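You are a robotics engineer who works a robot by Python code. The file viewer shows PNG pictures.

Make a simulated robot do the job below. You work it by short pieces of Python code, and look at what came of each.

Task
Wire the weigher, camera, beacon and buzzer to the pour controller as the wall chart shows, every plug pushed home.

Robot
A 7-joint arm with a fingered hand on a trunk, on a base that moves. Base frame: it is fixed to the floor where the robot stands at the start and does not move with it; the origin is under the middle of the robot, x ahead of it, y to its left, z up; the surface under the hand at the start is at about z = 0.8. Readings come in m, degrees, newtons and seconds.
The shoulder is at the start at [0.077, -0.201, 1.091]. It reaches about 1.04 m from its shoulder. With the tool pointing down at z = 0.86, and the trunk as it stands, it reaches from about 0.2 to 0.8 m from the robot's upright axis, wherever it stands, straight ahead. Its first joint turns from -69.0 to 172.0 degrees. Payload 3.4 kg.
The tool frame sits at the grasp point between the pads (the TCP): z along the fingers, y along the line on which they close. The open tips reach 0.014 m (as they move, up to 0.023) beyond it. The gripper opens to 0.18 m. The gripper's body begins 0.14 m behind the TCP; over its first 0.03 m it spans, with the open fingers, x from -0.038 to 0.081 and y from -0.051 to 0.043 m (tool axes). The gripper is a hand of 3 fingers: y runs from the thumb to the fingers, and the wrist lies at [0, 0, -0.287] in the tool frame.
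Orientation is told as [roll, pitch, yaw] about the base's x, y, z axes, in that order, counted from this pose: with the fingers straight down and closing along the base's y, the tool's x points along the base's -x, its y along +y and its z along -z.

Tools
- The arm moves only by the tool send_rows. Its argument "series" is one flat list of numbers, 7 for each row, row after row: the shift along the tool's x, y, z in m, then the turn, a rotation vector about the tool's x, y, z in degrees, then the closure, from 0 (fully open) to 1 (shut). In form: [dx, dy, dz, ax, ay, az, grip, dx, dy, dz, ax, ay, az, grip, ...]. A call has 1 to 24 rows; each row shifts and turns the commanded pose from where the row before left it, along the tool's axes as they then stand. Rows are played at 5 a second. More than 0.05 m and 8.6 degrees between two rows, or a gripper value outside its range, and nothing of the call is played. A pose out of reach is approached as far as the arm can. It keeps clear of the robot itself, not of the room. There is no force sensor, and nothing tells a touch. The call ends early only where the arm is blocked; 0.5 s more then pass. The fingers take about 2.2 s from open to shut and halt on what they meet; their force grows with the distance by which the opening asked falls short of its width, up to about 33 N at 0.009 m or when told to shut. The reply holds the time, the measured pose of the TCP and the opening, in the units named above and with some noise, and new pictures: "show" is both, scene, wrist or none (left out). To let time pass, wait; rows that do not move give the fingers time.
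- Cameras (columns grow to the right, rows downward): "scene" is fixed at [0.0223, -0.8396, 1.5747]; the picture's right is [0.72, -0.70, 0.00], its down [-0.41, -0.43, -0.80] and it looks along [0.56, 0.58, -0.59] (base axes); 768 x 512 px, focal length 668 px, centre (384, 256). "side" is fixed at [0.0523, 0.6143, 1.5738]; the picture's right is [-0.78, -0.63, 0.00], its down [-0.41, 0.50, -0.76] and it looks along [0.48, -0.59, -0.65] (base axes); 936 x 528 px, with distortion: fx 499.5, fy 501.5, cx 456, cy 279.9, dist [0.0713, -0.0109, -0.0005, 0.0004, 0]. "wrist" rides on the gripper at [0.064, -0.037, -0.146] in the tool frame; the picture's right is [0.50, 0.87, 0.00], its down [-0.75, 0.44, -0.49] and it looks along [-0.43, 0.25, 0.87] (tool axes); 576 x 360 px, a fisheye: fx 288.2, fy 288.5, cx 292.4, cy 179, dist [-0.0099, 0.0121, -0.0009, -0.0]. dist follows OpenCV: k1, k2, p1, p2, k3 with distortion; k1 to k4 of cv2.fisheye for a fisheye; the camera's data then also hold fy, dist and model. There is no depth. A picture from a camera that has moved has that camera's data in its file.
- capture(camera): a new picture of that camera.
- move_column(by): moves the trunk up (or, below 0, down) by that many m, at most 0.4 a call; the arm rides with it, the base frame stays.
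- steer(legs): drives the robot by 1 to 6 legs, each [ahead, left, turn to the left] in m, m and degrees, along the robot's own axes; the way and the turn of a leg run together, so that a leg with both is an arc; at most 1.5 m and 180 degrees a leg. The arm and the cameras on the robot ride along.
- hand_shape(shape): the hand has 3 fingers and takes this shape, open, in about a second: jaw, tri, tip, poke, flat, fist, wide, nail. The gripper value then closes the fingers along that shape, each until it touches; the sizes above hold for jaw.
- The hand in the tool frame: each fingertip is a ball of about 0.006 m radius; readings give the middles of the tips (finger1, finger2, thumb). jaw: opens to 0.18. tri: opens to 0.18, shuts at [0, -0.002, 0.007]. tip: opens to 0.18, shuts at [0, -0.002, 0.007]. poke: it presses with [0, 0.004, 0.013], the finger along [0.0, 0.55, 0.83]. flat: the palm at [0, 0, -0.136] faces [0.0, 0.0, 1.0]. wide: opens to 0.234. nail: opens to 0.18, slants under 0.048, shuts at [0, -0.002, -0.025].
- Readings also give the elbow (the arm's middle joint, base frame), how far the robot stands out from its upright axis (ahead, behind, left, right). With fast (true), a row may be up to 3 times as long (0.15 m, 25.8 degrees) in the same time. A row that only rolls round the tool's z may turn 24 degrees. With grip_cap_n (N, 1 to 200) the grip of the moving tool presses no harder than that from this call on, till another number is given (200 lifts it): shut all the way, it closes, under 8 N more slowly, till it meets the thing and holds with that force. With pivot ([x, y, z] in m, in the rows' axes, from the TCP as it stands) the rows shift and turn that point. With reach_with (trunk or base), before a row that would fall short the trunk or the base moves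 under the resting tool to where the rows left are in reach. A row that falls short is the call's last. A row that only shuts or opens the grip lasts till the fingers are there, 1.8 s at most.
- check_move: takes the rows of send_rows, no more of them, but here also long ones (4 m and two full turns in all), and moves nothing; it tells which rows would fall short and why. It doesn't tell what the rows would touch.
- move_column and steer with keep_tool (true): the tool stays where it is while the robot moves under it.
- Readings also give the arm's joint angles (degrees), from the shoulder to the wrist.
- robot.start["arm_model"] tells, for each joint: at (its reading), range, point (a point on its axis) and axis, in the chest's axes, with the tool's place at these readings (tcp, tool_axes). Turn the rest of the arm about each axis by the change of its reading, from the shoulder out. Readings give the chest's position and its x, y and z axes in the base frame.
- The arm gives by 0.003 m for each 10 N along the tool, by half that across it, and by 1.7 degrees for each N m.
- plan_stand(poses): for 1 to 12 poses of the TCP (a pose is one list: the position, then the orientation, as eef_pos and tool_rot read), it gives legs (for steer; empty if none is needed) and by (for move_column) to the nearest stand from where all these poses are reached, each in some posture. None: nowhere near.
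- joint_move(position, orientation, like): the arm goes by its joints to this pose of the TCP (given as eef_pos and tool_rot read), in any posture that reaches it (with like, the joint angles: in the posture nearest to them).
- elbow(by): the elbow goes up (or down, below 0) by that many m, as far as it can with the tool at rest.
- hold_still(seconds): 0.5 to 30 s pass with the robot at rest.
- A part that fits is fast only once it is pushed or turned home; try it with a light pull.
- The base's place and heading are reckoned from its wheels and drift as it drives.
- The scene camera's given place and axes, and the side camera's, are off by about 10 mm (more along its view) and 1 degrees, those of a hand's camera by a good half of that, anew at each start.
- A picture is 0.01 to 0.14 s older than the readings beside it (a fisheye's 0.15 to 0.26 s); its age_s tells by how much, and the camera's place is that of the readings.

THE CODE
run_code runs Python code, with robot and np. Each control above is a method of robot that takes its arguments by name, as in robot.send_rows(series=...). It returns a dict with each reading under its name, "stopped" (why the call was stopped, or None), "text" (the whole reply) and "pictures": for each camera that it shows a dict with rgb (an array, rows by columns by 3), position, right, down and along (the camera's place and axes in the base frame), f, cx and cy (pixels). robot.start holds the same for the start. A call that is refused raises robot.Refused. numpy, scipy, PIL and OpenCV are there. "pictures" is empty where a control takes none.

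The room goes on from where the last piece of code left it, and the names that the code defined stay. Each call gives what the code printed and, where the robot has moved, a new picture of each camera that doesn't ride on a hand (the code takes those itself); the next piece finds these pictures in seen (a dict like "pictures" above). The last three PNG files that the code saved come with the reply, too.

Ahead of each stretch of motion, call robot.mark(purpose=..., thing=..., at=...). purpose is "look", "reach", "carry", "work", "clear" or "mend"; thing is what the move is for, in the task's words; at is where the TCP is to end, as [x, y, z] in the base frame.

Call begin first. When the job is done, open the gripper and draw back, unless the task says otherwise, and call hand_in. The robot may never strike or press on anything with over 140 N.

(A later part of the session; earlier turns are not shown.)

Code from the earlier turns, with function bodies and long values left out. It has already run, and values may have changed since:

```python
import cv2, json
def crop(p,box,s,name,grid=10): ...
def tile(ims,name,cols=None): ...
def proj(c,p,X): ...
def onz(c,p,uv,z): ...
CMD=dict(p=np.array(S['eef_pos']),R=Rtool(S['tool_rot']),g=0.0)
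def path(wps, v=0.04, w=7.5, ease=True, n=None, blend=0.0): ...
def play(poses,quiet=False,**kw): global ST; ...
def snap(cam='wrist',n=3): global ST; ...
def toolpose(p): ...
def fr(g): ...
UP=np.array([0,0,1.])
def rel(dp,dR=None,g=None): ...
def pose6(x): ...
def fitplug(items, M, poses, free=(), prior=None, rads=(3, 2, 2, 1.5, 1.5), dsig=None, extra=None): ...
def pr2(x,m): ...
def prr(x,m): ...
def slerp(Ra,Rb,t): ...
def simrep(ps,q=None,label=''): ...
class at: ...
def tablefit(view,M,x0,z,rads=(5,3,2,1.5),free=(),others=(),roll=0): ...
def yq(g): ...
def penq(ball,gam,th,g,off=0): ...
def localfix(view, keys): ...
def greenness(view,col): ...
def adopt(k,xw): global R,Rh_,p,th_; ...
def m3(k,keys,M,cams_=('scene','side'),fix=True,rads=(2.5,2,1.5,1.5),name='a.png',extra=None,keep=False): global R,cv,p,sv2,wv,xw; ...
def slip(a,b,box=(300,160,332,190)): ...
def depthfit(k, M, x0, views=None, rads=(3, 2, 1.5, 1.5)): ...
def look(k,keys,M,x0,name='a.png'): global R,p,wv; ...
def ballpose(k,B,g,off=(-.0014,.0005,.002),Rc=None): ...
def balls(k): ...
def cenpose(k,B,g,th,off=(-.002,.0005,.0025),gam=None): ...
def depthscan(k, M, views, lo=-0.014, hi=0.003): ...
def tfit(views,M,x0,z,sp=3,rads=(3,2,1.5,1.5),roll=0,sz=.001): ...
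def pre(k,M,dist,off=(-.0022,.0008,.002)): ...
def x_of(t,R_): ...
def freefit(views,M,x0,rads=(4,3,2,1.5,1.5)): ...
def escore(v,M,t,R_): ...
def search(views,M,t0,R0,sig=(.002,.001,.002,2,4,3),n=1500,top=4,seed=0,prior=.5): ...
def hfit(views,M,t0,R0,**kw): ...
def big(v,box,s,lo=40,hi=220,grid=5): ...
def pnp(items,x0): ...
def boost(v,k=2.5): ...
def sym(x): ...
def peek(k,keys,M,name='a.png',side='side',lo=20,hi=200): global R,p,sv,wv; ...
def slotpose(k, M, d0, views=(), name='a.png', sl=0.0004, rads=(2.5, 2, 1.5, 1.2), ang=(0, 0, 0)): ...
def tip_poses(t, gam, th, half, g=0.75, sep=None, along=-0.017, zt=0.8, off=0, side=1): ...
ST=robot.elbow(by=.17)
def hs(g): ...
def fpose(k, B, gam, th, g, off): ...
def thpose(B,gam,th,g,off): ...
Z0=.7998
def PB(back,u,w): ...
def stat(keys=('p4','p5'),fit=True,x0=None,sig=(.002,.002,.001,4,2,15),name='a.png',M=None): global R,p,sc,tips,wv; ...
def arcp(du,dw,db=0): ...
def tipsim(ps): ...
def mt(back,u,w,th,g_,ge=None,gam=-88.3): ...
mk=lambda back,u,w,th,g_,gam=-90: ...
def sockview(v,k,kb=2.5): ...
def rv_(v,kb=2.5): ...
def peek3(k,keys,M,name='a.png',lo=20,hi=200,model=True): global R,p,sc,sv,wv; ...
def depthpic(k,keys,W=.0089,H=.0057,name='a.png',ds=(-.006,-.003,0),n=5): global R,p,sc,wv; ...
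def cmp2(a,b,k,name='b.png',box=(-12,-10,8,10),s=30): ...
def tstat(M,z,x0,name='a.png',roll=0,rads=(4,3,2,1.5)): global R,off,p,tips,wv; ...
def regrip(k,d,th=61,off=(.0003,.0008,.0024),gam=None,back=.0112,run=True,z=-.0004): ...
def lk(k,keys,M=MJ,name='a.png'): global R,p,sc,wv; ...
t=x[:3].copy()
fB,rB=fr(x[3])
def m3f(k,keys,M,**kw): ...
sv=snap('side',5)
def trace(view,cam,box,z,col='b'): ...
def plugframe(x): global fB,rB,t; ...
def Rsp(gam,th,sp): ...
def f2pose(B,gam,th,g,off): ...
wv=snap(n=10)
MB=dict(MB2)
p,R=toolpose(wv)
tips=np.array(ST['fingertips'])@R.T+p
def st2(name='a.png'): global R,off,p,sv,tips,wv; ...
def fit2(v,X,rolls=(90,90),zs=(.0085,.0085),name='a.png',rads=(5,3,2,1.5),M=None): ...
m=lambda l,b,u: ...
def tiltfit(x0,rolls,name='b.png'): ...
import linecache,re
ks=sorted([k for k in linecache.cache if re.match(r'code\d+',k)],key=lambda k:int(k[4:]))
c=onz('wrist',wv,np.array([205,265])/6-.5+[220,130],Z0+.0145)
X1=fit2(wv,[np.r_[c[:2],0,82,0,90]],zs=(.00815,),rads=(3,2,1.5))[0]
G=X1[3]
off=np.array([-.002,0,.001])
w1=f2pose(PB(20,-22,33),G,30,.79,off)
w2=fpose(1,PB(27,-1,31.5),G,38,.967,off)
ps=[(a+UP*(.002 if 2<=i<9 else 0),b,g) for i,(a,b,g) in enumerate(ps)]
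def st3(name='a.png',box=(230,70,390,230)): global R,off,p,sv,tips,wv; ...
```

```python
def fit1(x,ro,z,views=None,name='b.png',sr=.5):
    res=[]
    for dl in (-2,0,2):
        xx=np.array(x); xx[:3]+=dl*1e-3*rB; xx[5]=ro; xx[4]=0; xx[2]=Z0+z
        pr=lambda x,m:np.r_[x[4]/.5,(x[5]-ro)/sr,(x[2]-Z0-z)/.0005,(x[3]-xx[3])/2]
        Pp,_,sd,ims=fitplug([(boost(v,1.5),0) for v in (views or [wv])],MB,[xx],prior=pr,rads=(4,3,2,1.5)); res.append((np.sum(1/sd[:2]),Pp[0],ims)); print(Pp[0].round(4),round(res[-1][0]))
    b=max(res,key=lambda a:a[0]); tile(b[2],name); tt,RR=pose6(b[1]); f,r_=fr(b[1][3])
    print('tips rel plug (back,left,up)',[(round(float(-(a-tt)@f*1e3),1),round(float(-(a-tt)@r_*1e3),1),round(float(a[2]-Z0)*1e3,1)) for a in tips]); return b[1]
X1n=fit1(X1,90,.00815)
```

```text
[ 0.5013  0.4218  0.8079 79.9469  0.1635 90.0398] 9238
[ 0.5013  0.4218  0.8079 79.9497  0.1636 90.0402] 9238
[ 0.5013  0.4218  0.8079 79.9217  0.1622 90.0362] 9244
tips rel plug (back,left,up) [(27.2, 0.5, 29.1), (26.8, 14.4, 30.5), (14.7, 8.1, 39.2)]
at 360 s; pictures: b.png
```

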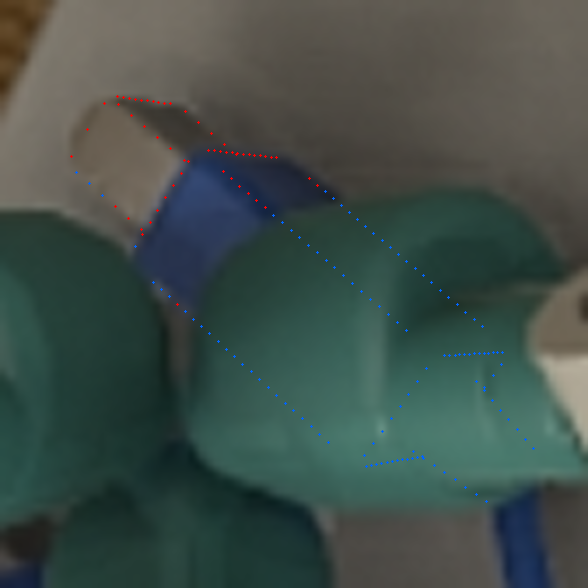

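```python
ps=[m(-1,-4,0),m(-3,-10,-.5),m(-4,-14,-2),m(-4,-14.5,-4.5),m(-4,-14.5,-7)]; simrep(ps)
play(ps); st3(); X1m=fit1(X1,90,.00815)
```

```text
5 rows end [ 98.  -7. -90.  75. -94.  51.   1.] elb [ 0.46 -0.12  1.07] low 1.07 marg [ 72.  16.  57.  66.  70.  63. 170.] err 0.0 dq 2.0
t 361.1 pos [0.4958, 0.4087, 0.8326] rot [-37.9, -0.2, 171.6] w 0.0057 stop None
  tips [[0.0062, 0.0024, 0.0064], [-0.007, 0.0043, 0.0065], [0.0005, -0.0093, 0.0084]] q [97.8, -7.2, -90.1, 75.2, -93.8, 51.6, 1.1]
  err mm [-1.8061 -1.2243  1.3029] deg [-0.07  0.21  0.15]
off [-0.0013 -0.0008  0.001 ] tips [(11.4, -3.4, 26.0), (12.9, 9.8, 24.8), (1.0, 2.3, 31.6)]
[ 0.5021  0.4215  0.8081 81.2378 -0.084  89.8821] 11133
[ 0.5021  0.4215  0.8081 81.2378 -0.0837 89.8821] 11131
[ 0.5021  0.4215  0.8081 81.2373 -0.0836 89.8821] 11135
tips rel plug (back,left,up) [(11.0, -2.3, 26.0), (12.5, 10.9, 24.8), (0.6, 3.4, 31.6)]
at 361 s; pictures: scene, side, a.png, b.png
```

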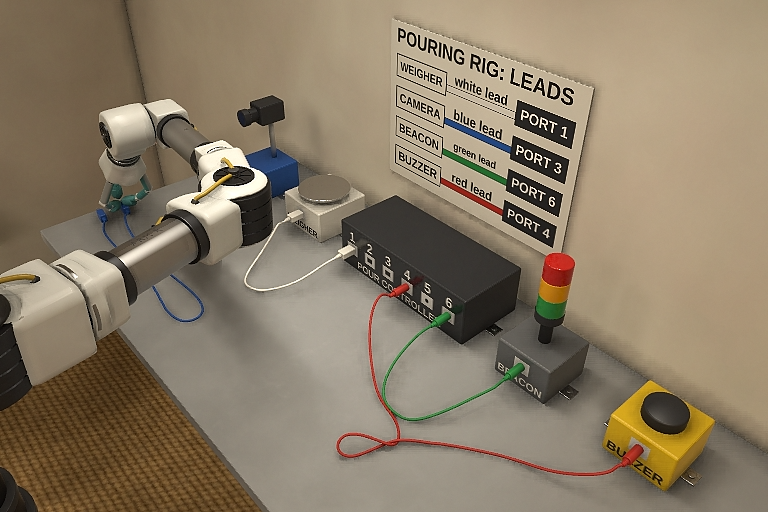

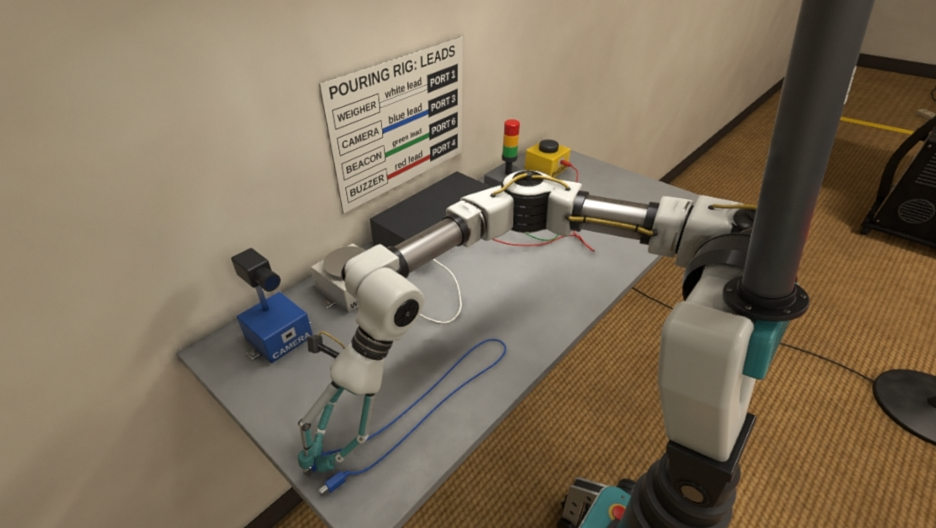

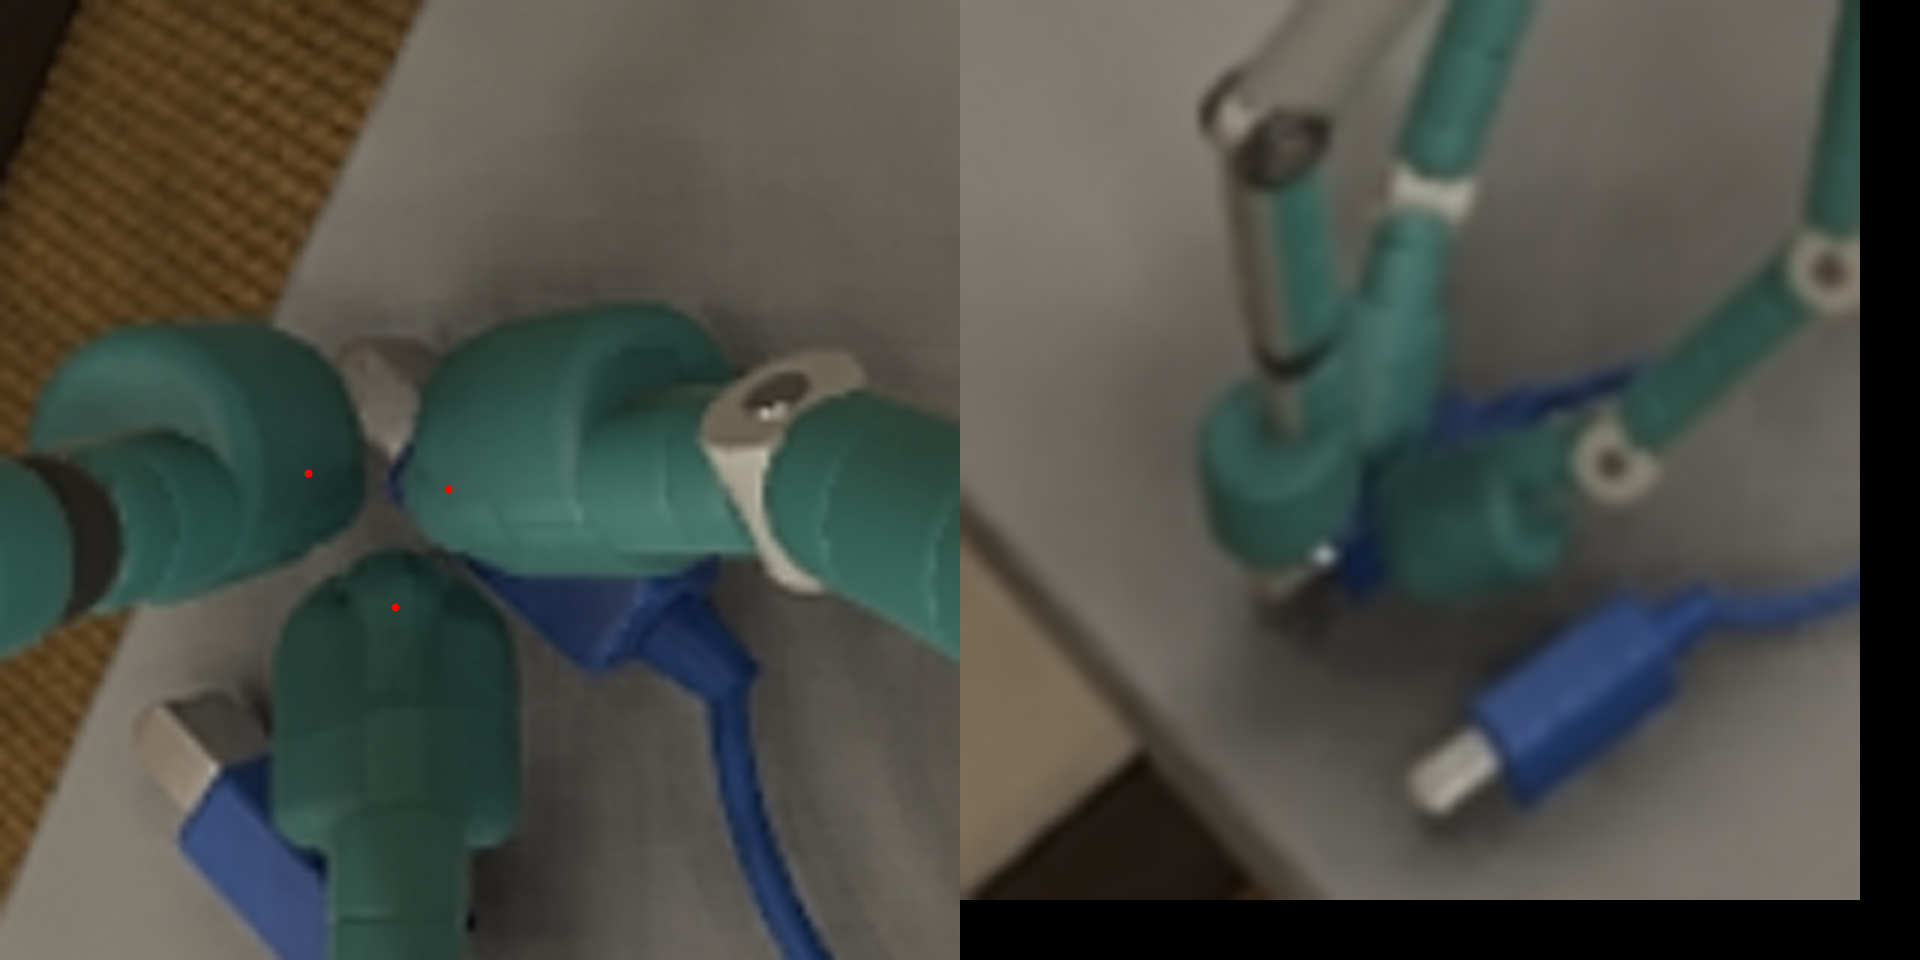

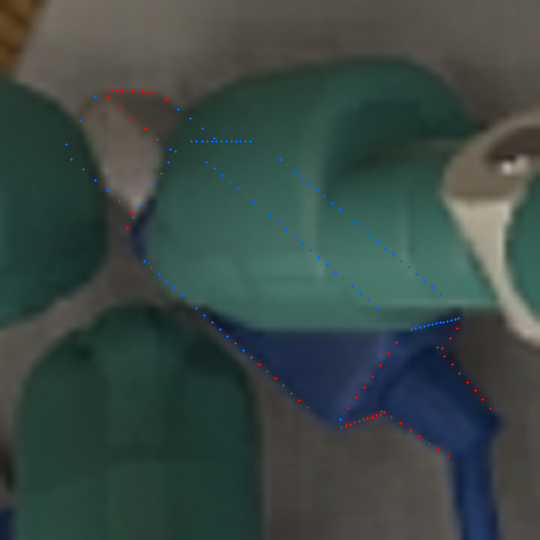

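```python
arc=[(.5,-1),(3,-1.2),(5.5,-1.2),(8,-1.3),(10.5,-1.5),(13,-1.9),(15.5,-2.4)]
ps=[rel(rB*a*1e-3+UP*b*1e-3) for a,b in arc]
robot.mark(purpose='work',thing='roll the blue plug onto its broad side',at=[float(x) for x in CMD['p']+rB*.026-UP*.005])
play(ps); st3()
def tiltfit(x0,rolls,name='b.png',dls=(0,)):
    res=[]
    for ro in rolls:
      for dl in dls:
        x=np.array(x0); x[5]=ro; x[:3]+=dl*1e-3*rB
        zc=lambda r:(MB['W']*abs(np.sin(np.radians(r)))+MB['H']*abs(np.cos(np.radians(r))))/2; x[2]=Z0+zc(ro)
        pr=lambda x,m:np.r_[x[4]/1,(x[2]-Z0-zc(x[5]))/.001,(x[3]-x0[3])/3]
        Pp,Mx,sd,ims=fitplug([(boost(wv,1.5),0),(boost(sv,1.5),0)],MB,[x],prior=pr,rads=(4,3,2,1.5),dsig=.002); res.append((np.sum(1/sd[:2])+3/sd[5],Pp[0],ims)); print(Pp[0].round(4),sd[5].round(2),round(float(-(Pp[0][:3]-t)@rB*1e3),1))
    return res
```

```text
t 363.7 pos [0.5114, 0.4096, 0.83] rot [-37.9, -0.2, 171.6] w 0.0052 stop None
  tips [[0.0088, 0.0058, 0.0069], [-0.0083, 0.0044, 0.0082], [0.0005, -0.0093, 0.0084]] q [97.1, -7.3, -89.7, 72.6, -92.7, 51.7, -2.1]
  err mm [-1.534   1.9788  1.1029] deg [-0.07  0.21  0.15]
off [-0.0017  0.0015  0.0015] tips [(11.6, -20.8, 21.6), (9.7, -3.7, 21.5), (-1.2, -12.5, 29.7)]
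at 364 s; pictures: scene, side, a.png
```

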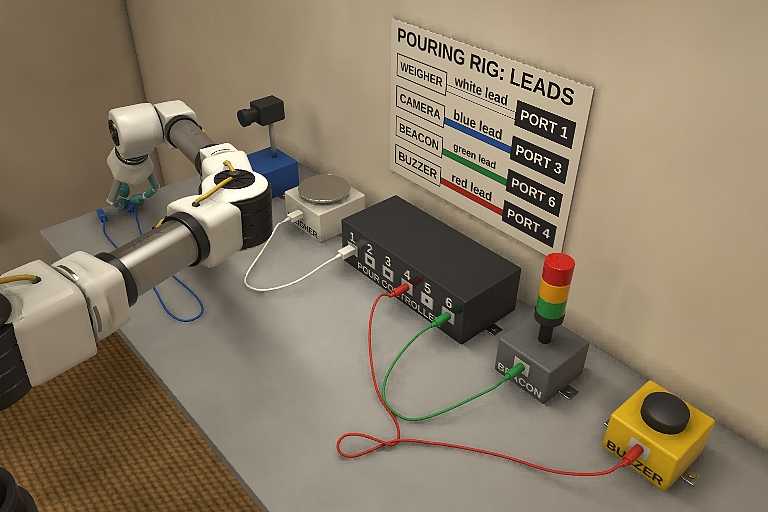

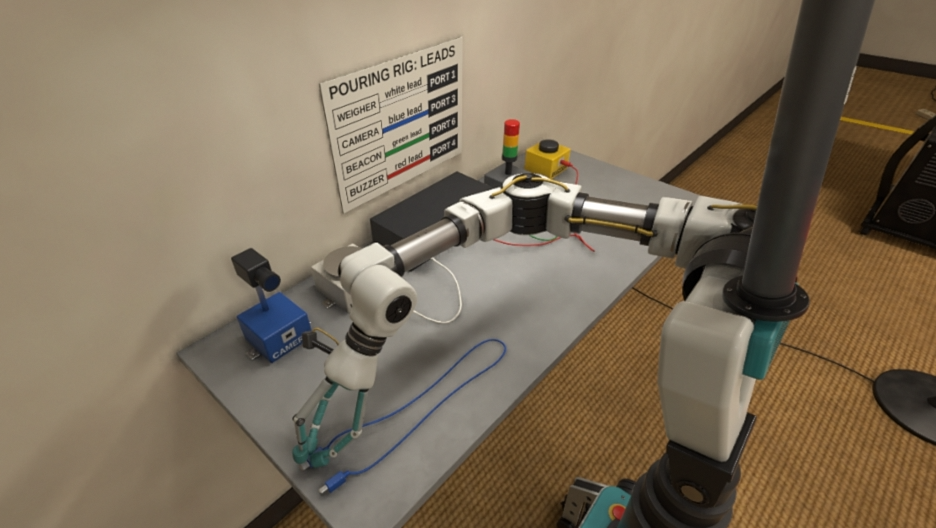

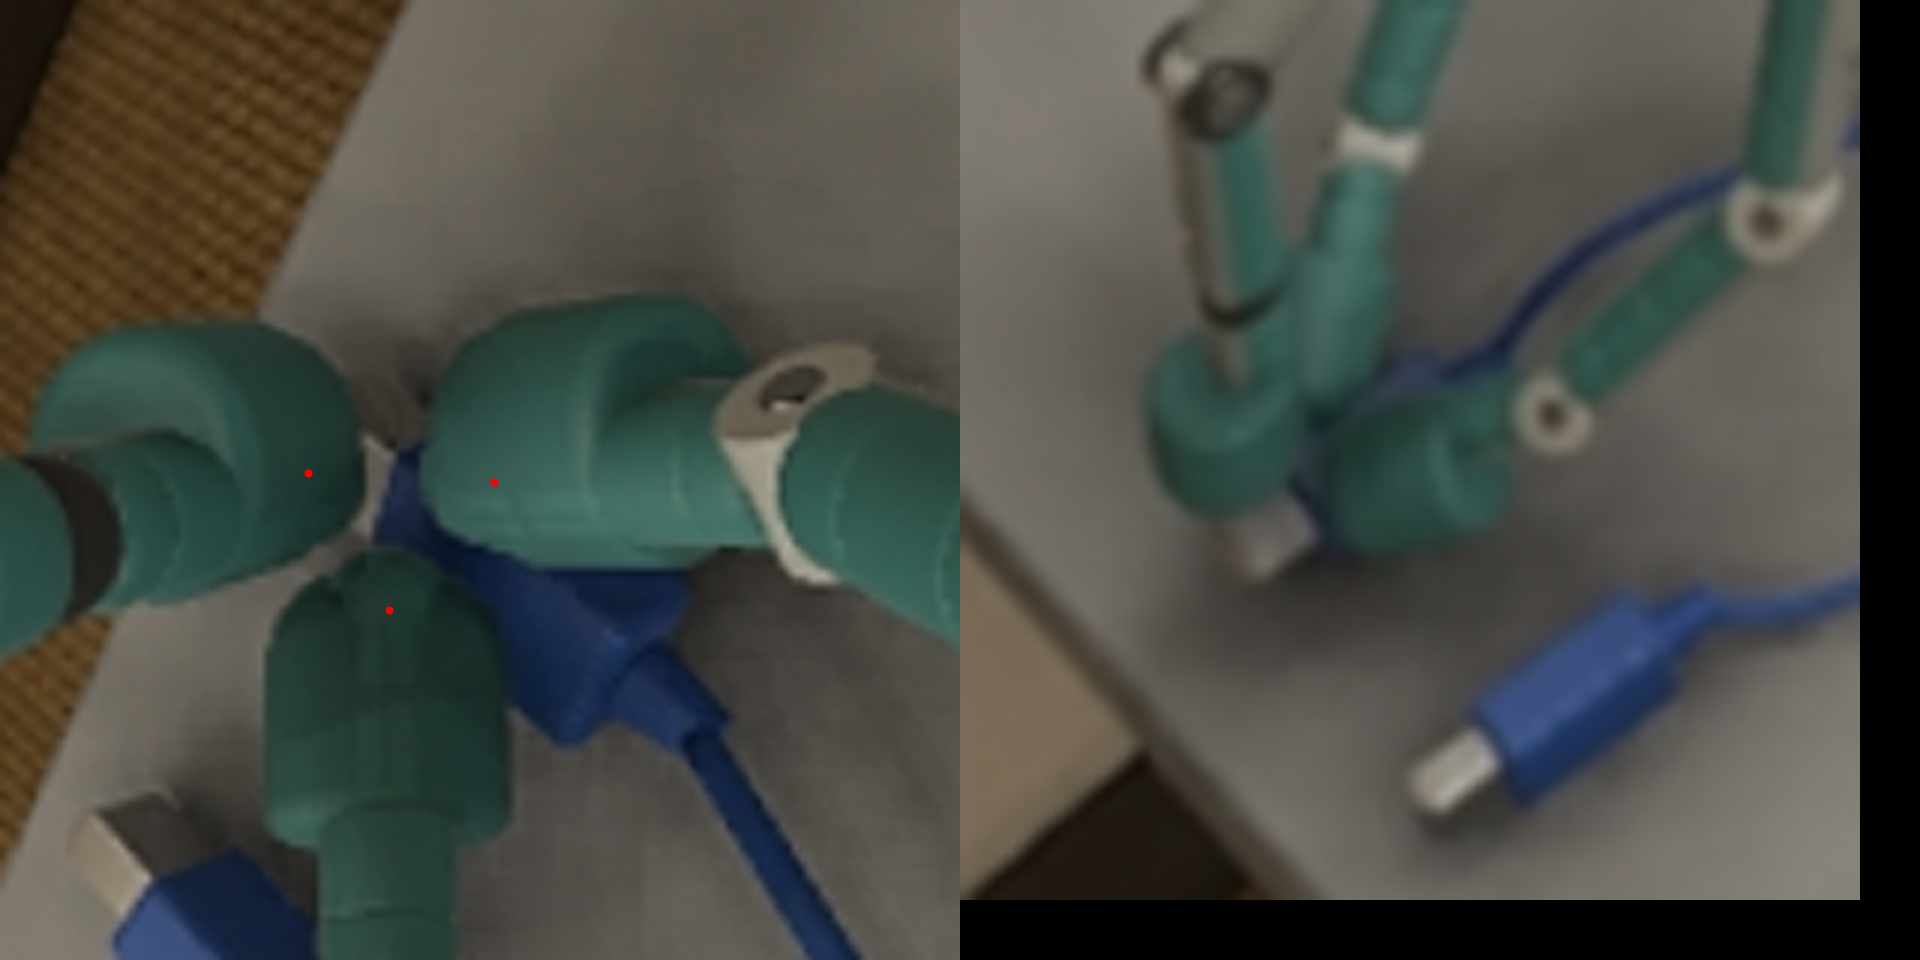

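```python
res=tiltfit(np.r_[X1[:3]+rB*.009,X1[3:]],(125,140,155),dls=(-2,1))
b=max(res,key=lambda a:a[0]); tile(b[2],'b.png'); xt=b[1]
tt,RR=pose6(xt); print(((tips-tt)@RR*1e3).round(1))
```

```text
[  0.5097   0.4199   0.8098  80.3542   0.1032 109.7945] 1.46 -8.9
[  0.5115   0.4187   0.8103  82.1998  -0.9768 129.7708] 4.56 -10.9
[  0.5108   0.4186   0.8101  80.2559   0.4659 134.499 ] 2.28 -10.2
[  0.511    0.4192   0.8091  82.4904  -0.0147 154.2231] 2.66 -10.3
[  0.5112   0.4187   0.8095  80.2849   0.582  150.6428] 2.43 -10.6
[  0.511    0.42     0.8086  83.1669  -0.9628 160.6786] 1.24 -10.2
[[-11.1  14.   -8.8]
 [ -8.8  -2.1 -14.4]
 [  2.1   9.2 -18.9]]
at 364 s; pictures: b.png
```

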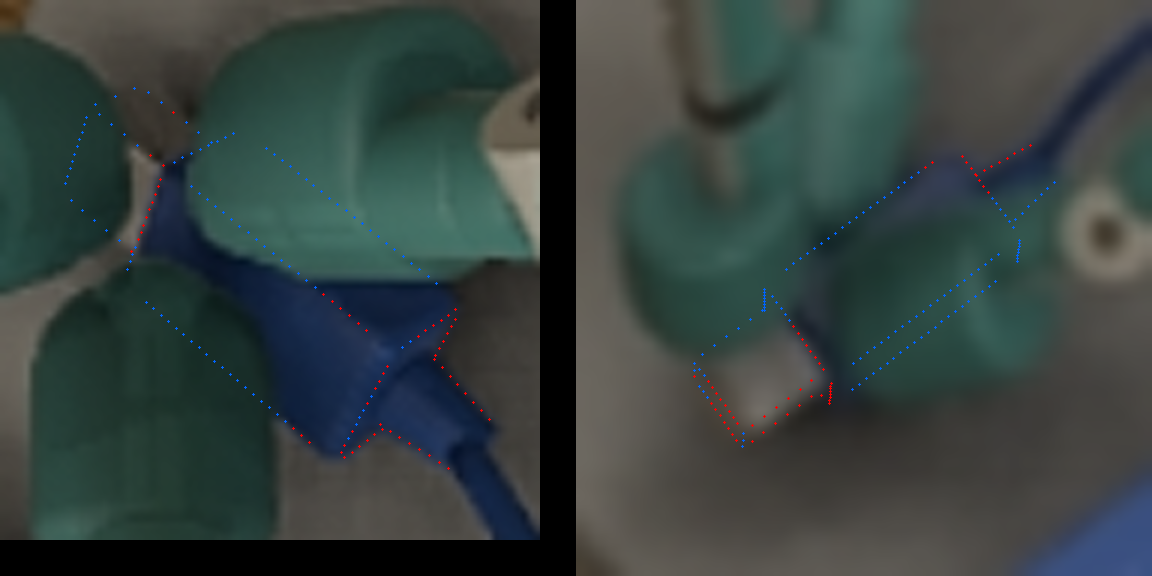

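```python
arc=[(2,-.6),(4,-1.3),(6,-2)]
ps=[rel(rB*a*1e-3+UP*b*1e-3) for a,b in arc]
play(ps); st3()
res=tiltfit(np.r_[xt[:3]+rB*.004,xt[3:]],(172,180),dls=(-1.5,1))
b=max(res,key=lambda a:a[0]); tile(b[2],'b.png'); xt=b[1]
tt,RR=pose6(xt); print(((tips-tt)@RR*1e3).round(1))
```

```text
t 365.0 pos [0.5158, 0.4086, 0.8297] rot [-37.9, -0.4, 171.7] w 0.0051 stop None
  tips [[0.0074, 0.005, 0.0073], [-0.0081, 0.0038, 0.0076], [0.0005, -0.0093, 0.0084]] q [96.7, -7.2, -89.6, 71.9, -92.4, 51.7, -3.1]
  err mm [-3.0674  1.8703  2.8029] deg [-0.04  0.41  0.25]
off [-0.0033  0.0019  0.0006] tips [(10.6, -23.7, 18.9), (9.5, -8.2, 19.4), (-1.4, -16.8, 26.8)]
[  0.5132   0.4199   0.8063  82.9719   0.3666 176.965 ] 2.38 -12.4
[  0.5131   0.4199   0.8063  82.9481   0.2628 177.2489] 2.33 -12.3
[  0.5132   0.4199   0.8063  82.9694   0.3282 177.1584] 2.37 -12.3
[  0.5132   0.4199   0.8063  82.9695   0.3275 177.1593] 2.37 -12.3
[[-10.6  11.7 -11.6]
 [ -9.   -3.7 -13.1]
 [  1.5   5.6 -20. ]]
at 365 s; pictures: scene, side, a.png, b.png
```

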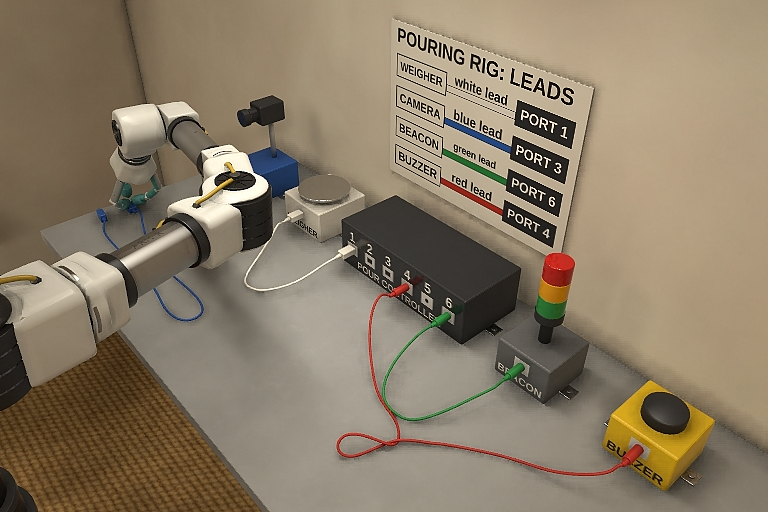

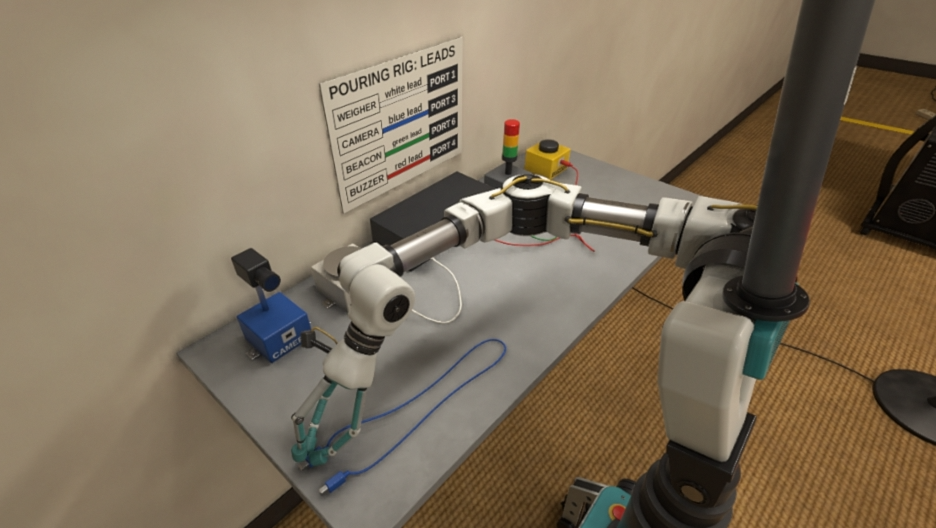

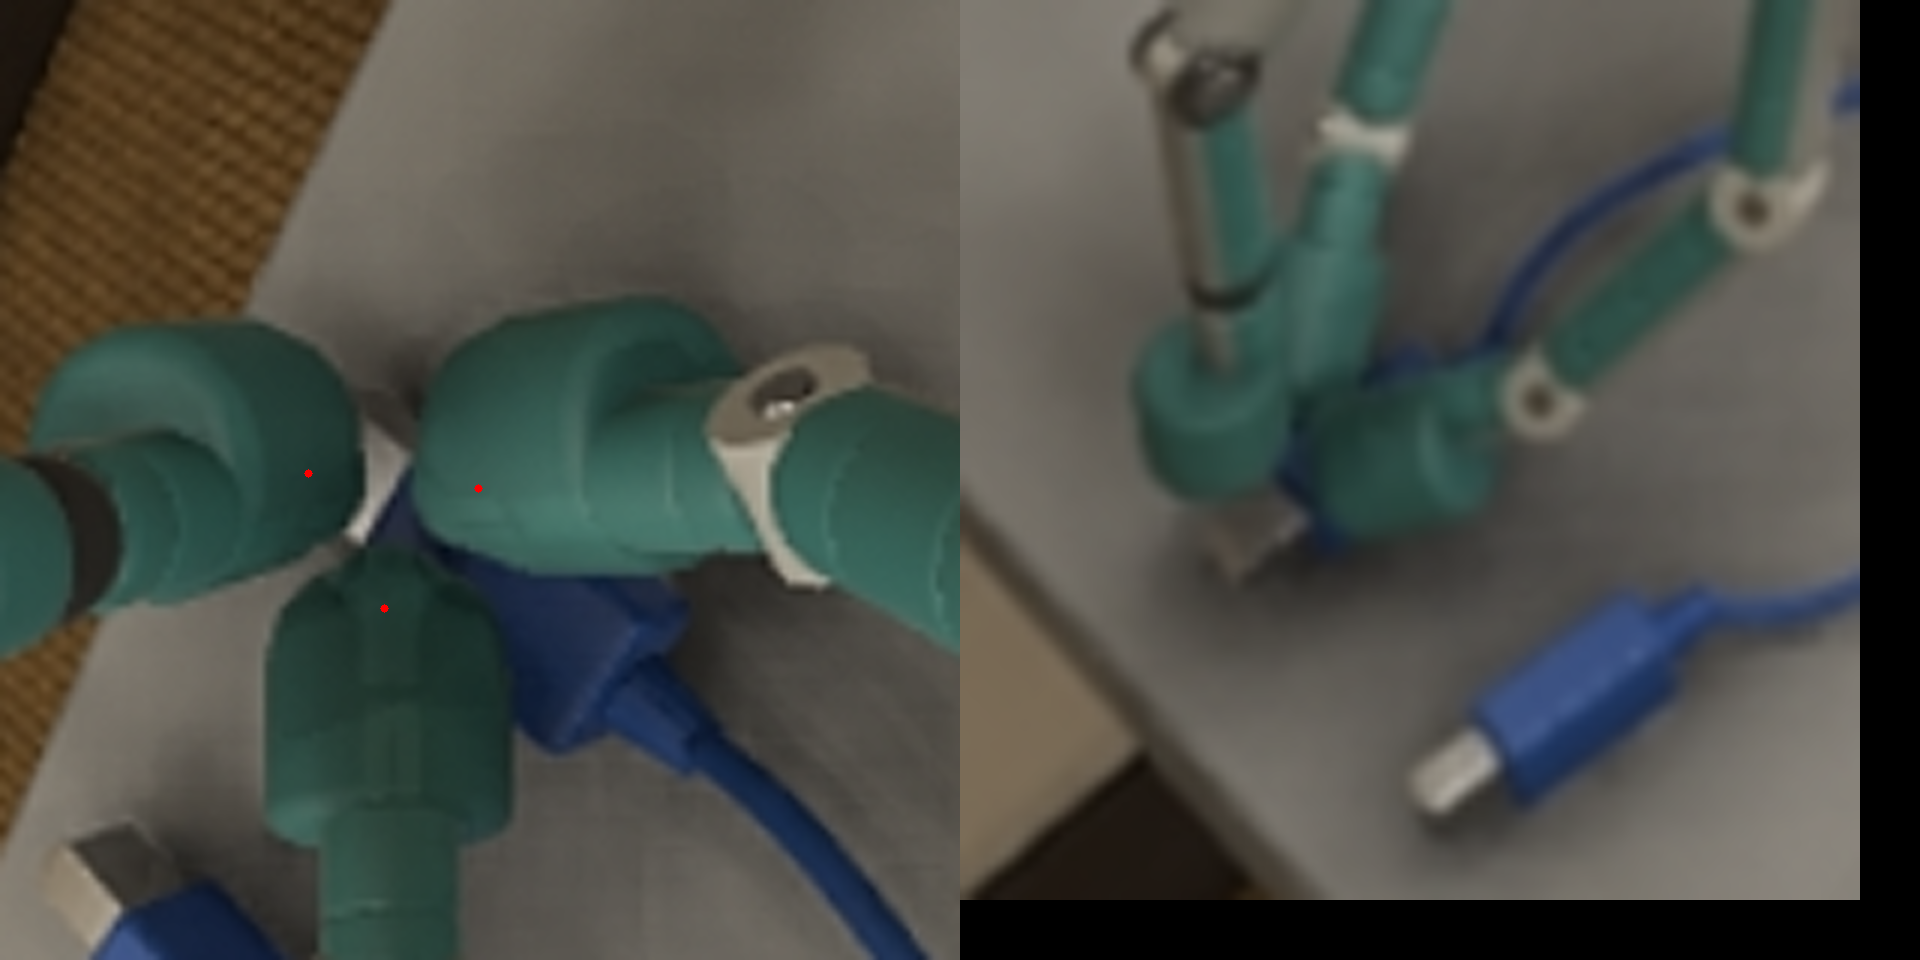

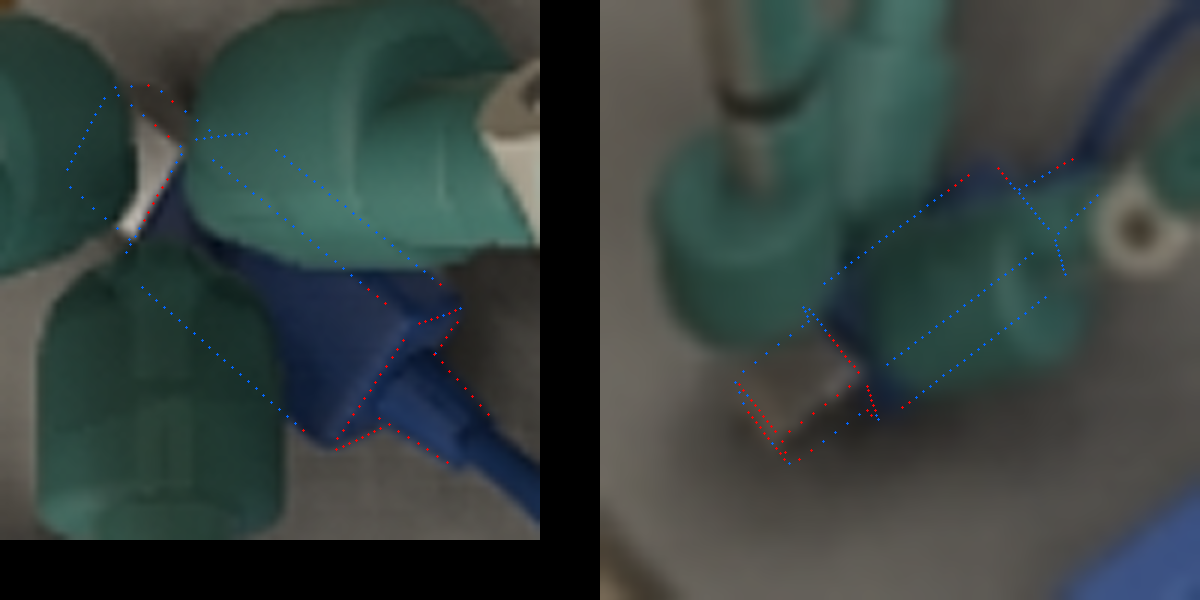

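```python
X1f=np.r_[xt[:2],Z0+.0063,82.5,0,0]; plugframe(X1f)
robot.mark(purpose='reach',thing='blue plug',at=[float(x) for x in penq(PB(27,0,6.5),82.5,54,.83,off)[0]])
ps=[m(0,0,1.5),m(0,0,3.5),m(-1.5,.5,5.5)]
play(ps); st3()
res=tiltfit(np.r_[xt[:3],xt[3:]],(160,178),dls=(-1.5,1))
b=max(res,key=lambda a:a[0]); tile(b[2],'b.png'); xt=b[1]
tt,RR=pose6(xt); print(((tips-tt)@RR*1e3).round(1))
```

```text
t 366.3 pos [0.5178, 0.4085, 0.8327] rot [-37.9, -0.3, 171.6] w 0.0056 stop None
  tips [[0.0074, 0.005, 0.0073], [-0.0084, 0.0058, 0.0076], [0.0005, -0.0093, 0.0084]] q [97.0, -7.2, -89.4, 71.8, -92.1, 52.0, -3.4]
  err mm [-2.4893  2.4618  0.3029] deg [-0.05  0.31  0.15]
off [-0.0034  0.0016 -0.0005] tips [(11.2, -12.6, 23.2), (11.4, 3.2, 22.6), (-0.9, -6.0, 31.2)]
[  0.513    0.4196   0.8067  82.6282   0.1805 175.2338] 2.41 0.1
[  0.5144   0.4193   0.8072  82.289    0.2218 172.2647] 2.83 -1.3
[  0.513    0.4196   0.8067  82.6397   0.1239 175.4975] 2.37 0.2
[  0.513    0.4196   0.8067  82.6414   0.1289 175.4978] 2.37 0.1
[[-11.   14.  -15.2]
 [-11.2  -1.8 -15.9]
 [  1.1   8.1 -23.7]]
at 366 s; pictures: scene, side, a.png, b.png
```

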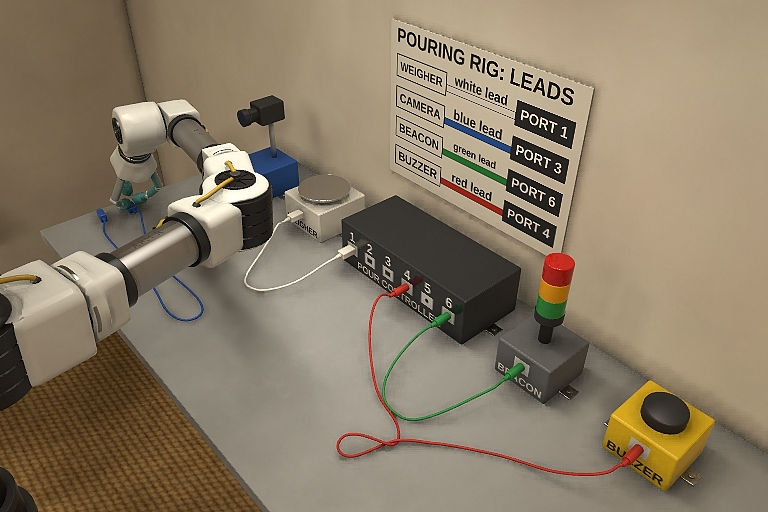

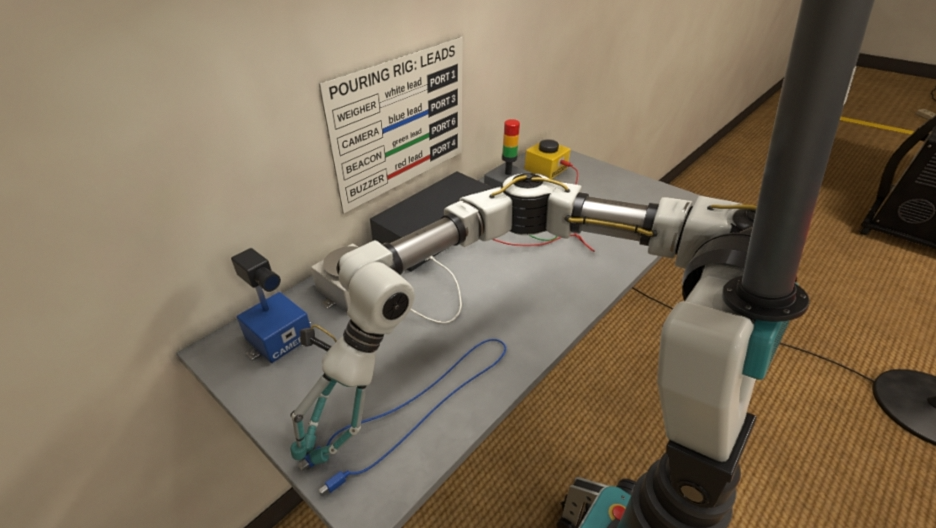

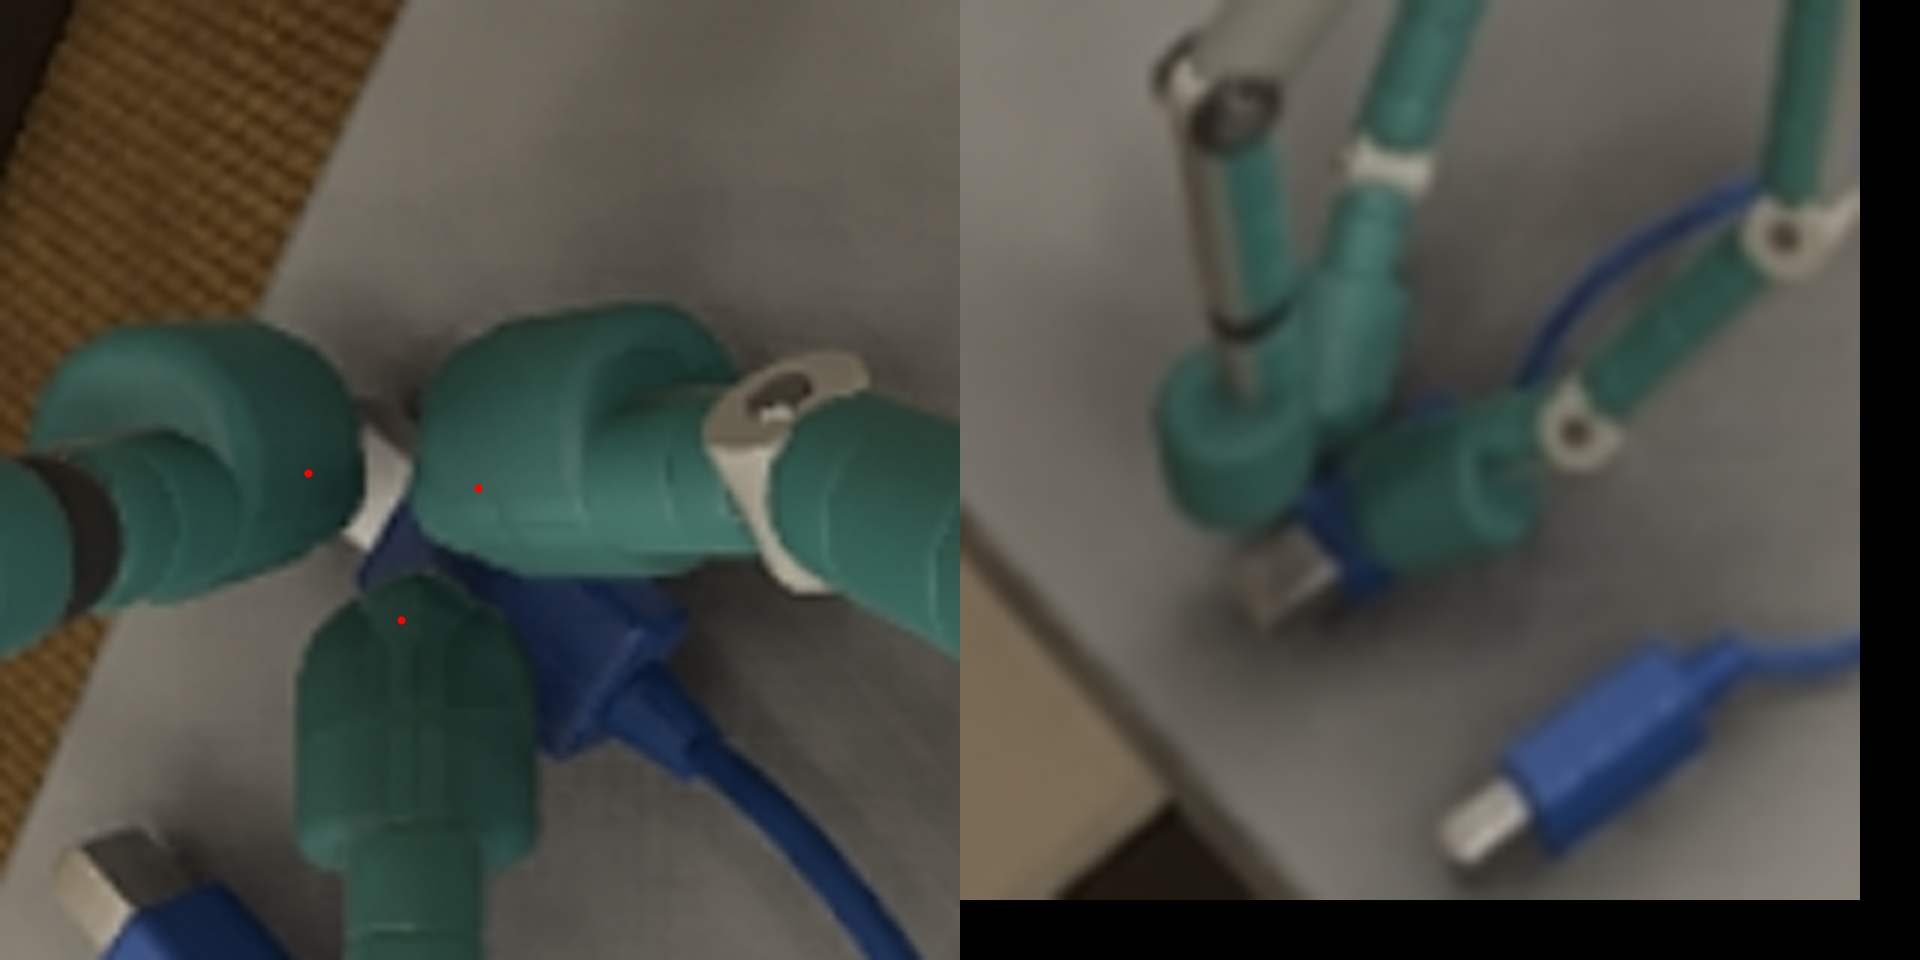

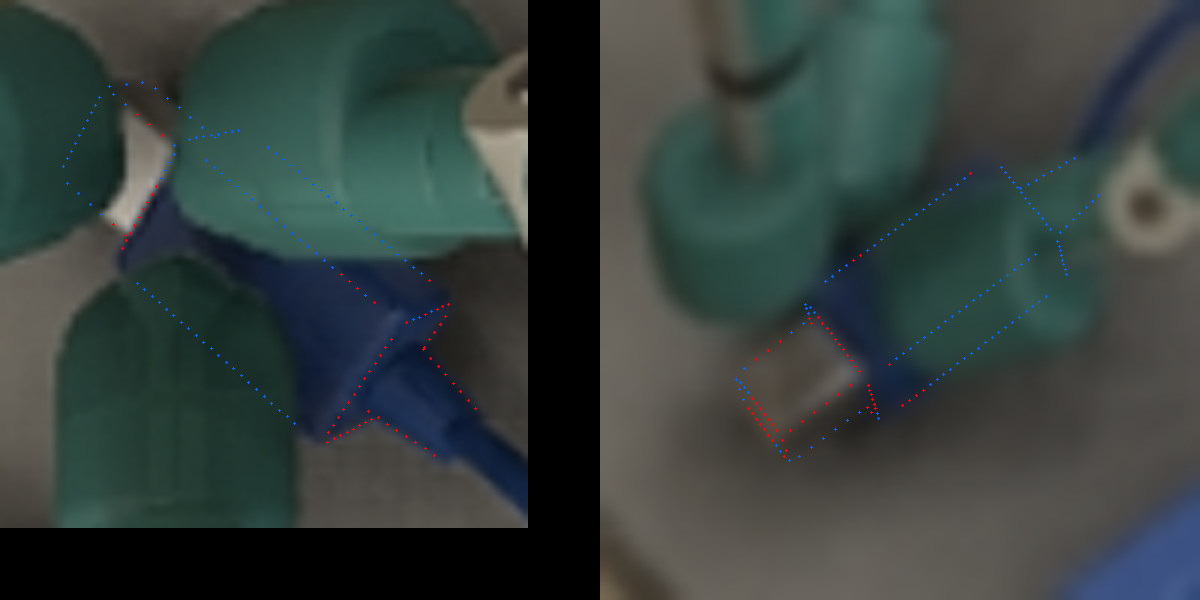

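```python
G=82.5; off=np.array([-.002,.0008,.0008])
mk=lambda back,u,w,th,g_,ge=None:(lambda a:(a[0],a[1],g_))(penq(PB(back,u,w),G,th,g_ if ge is None else ge,off))
ps=[mk(11.5,-3,24,38.5,.92,.95),mk(12,-.5,24,40,.86,.90),mk(14,1,23,43,.82,.85),mk(18,1.2,19,47,.82),mk(22.5,1.2,13.5,51,.82),mk(25.5,1.2,9.5,53.3,.82),mk(26.5,1.2,8,54,.82)]
simrep(ps); tipsim([(CMD['p'],CMD['R'],CMD['g'])]+ps)
play(ps); st3()
X1g=fit1(X1f,0,.0063,sr=3)
```

```text
7 rows end [  88.    4.  -89.   84. -100.   35.   -4.] elb [ 0.45 -0.19  1.  ] low 1.0 marg [ 74.  17.  58.  60.  64.  64. 167.] err 0.0 dq 4.0
[(12, -15.3, 25.0), (11, 1.8, 25.0), (0, -7.0, 32.8)]
[(12, -15.2, 22.7), (12, 9.2, 22.7), (-4, -3.0, 34.6)]
[(13, -17.3, 22.3), (13, 16.3, 22.3), (-9, -0.5, 40.1)]
[(15, -18.9, 21.6), (15, 20.9, 21.6), (-11, 1.0, 44.4)]
[(18, -18.7, 18.7), (18, 21.1, 18.7), (-6, 1.2, 43.2)]
[(22, -18.7, 13.2), (22, 21.1, 13.2), (0, 1.2, 39.3)]
[(25, -18.7, 9.2), (25, 21.1, 9.2), (4, 1.2, 36.2)]
[(26, -18.7, 7.7), (26, 21.1, 7.7), (5, 1.2, 35.0)]
t 368.0 pos [0.5093, 0.3961, 0.8232] rot [-53.6, -0.2, 172.4] w 0.0309 stop None
  tips [[0.0202, 0.0109, 0.0083], [-0.0198, 0.0107, 0.008], [-0.0005, -0.0232, 0.0081]] q [88.7, 2.9, -89.2, 84.1, -100.7, 35.3, -2.0]
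  err mm [-1.4782  1.3166  2.5838] deg [-0.37  0.25 -0.1 ]
off [-0.0022  0.0013  0.0022] tips [(24.1, -18.7, 9.2), (24.1, 21.3, 9.7), (3.9, 1.9, 36.9)]
[ 0.5103  0.4191  0.8062 82.5009 -0.193  -2.3158] 6545
[ 0.5153  0.4179  0.8069 82.1411 -0.0904  1.2159] 8694
[ 0.5153  0.4179  0.8069 82.1397 -0.0999  1.2282] 8690
tips rel plug (back,left,up) [(22.3, -16.4, 9.2), (22.6, 23.6, 9.7), (2.4, 4.2, 36.9)]
at 368 s; pictures: scene, side, a.png, b.png
```

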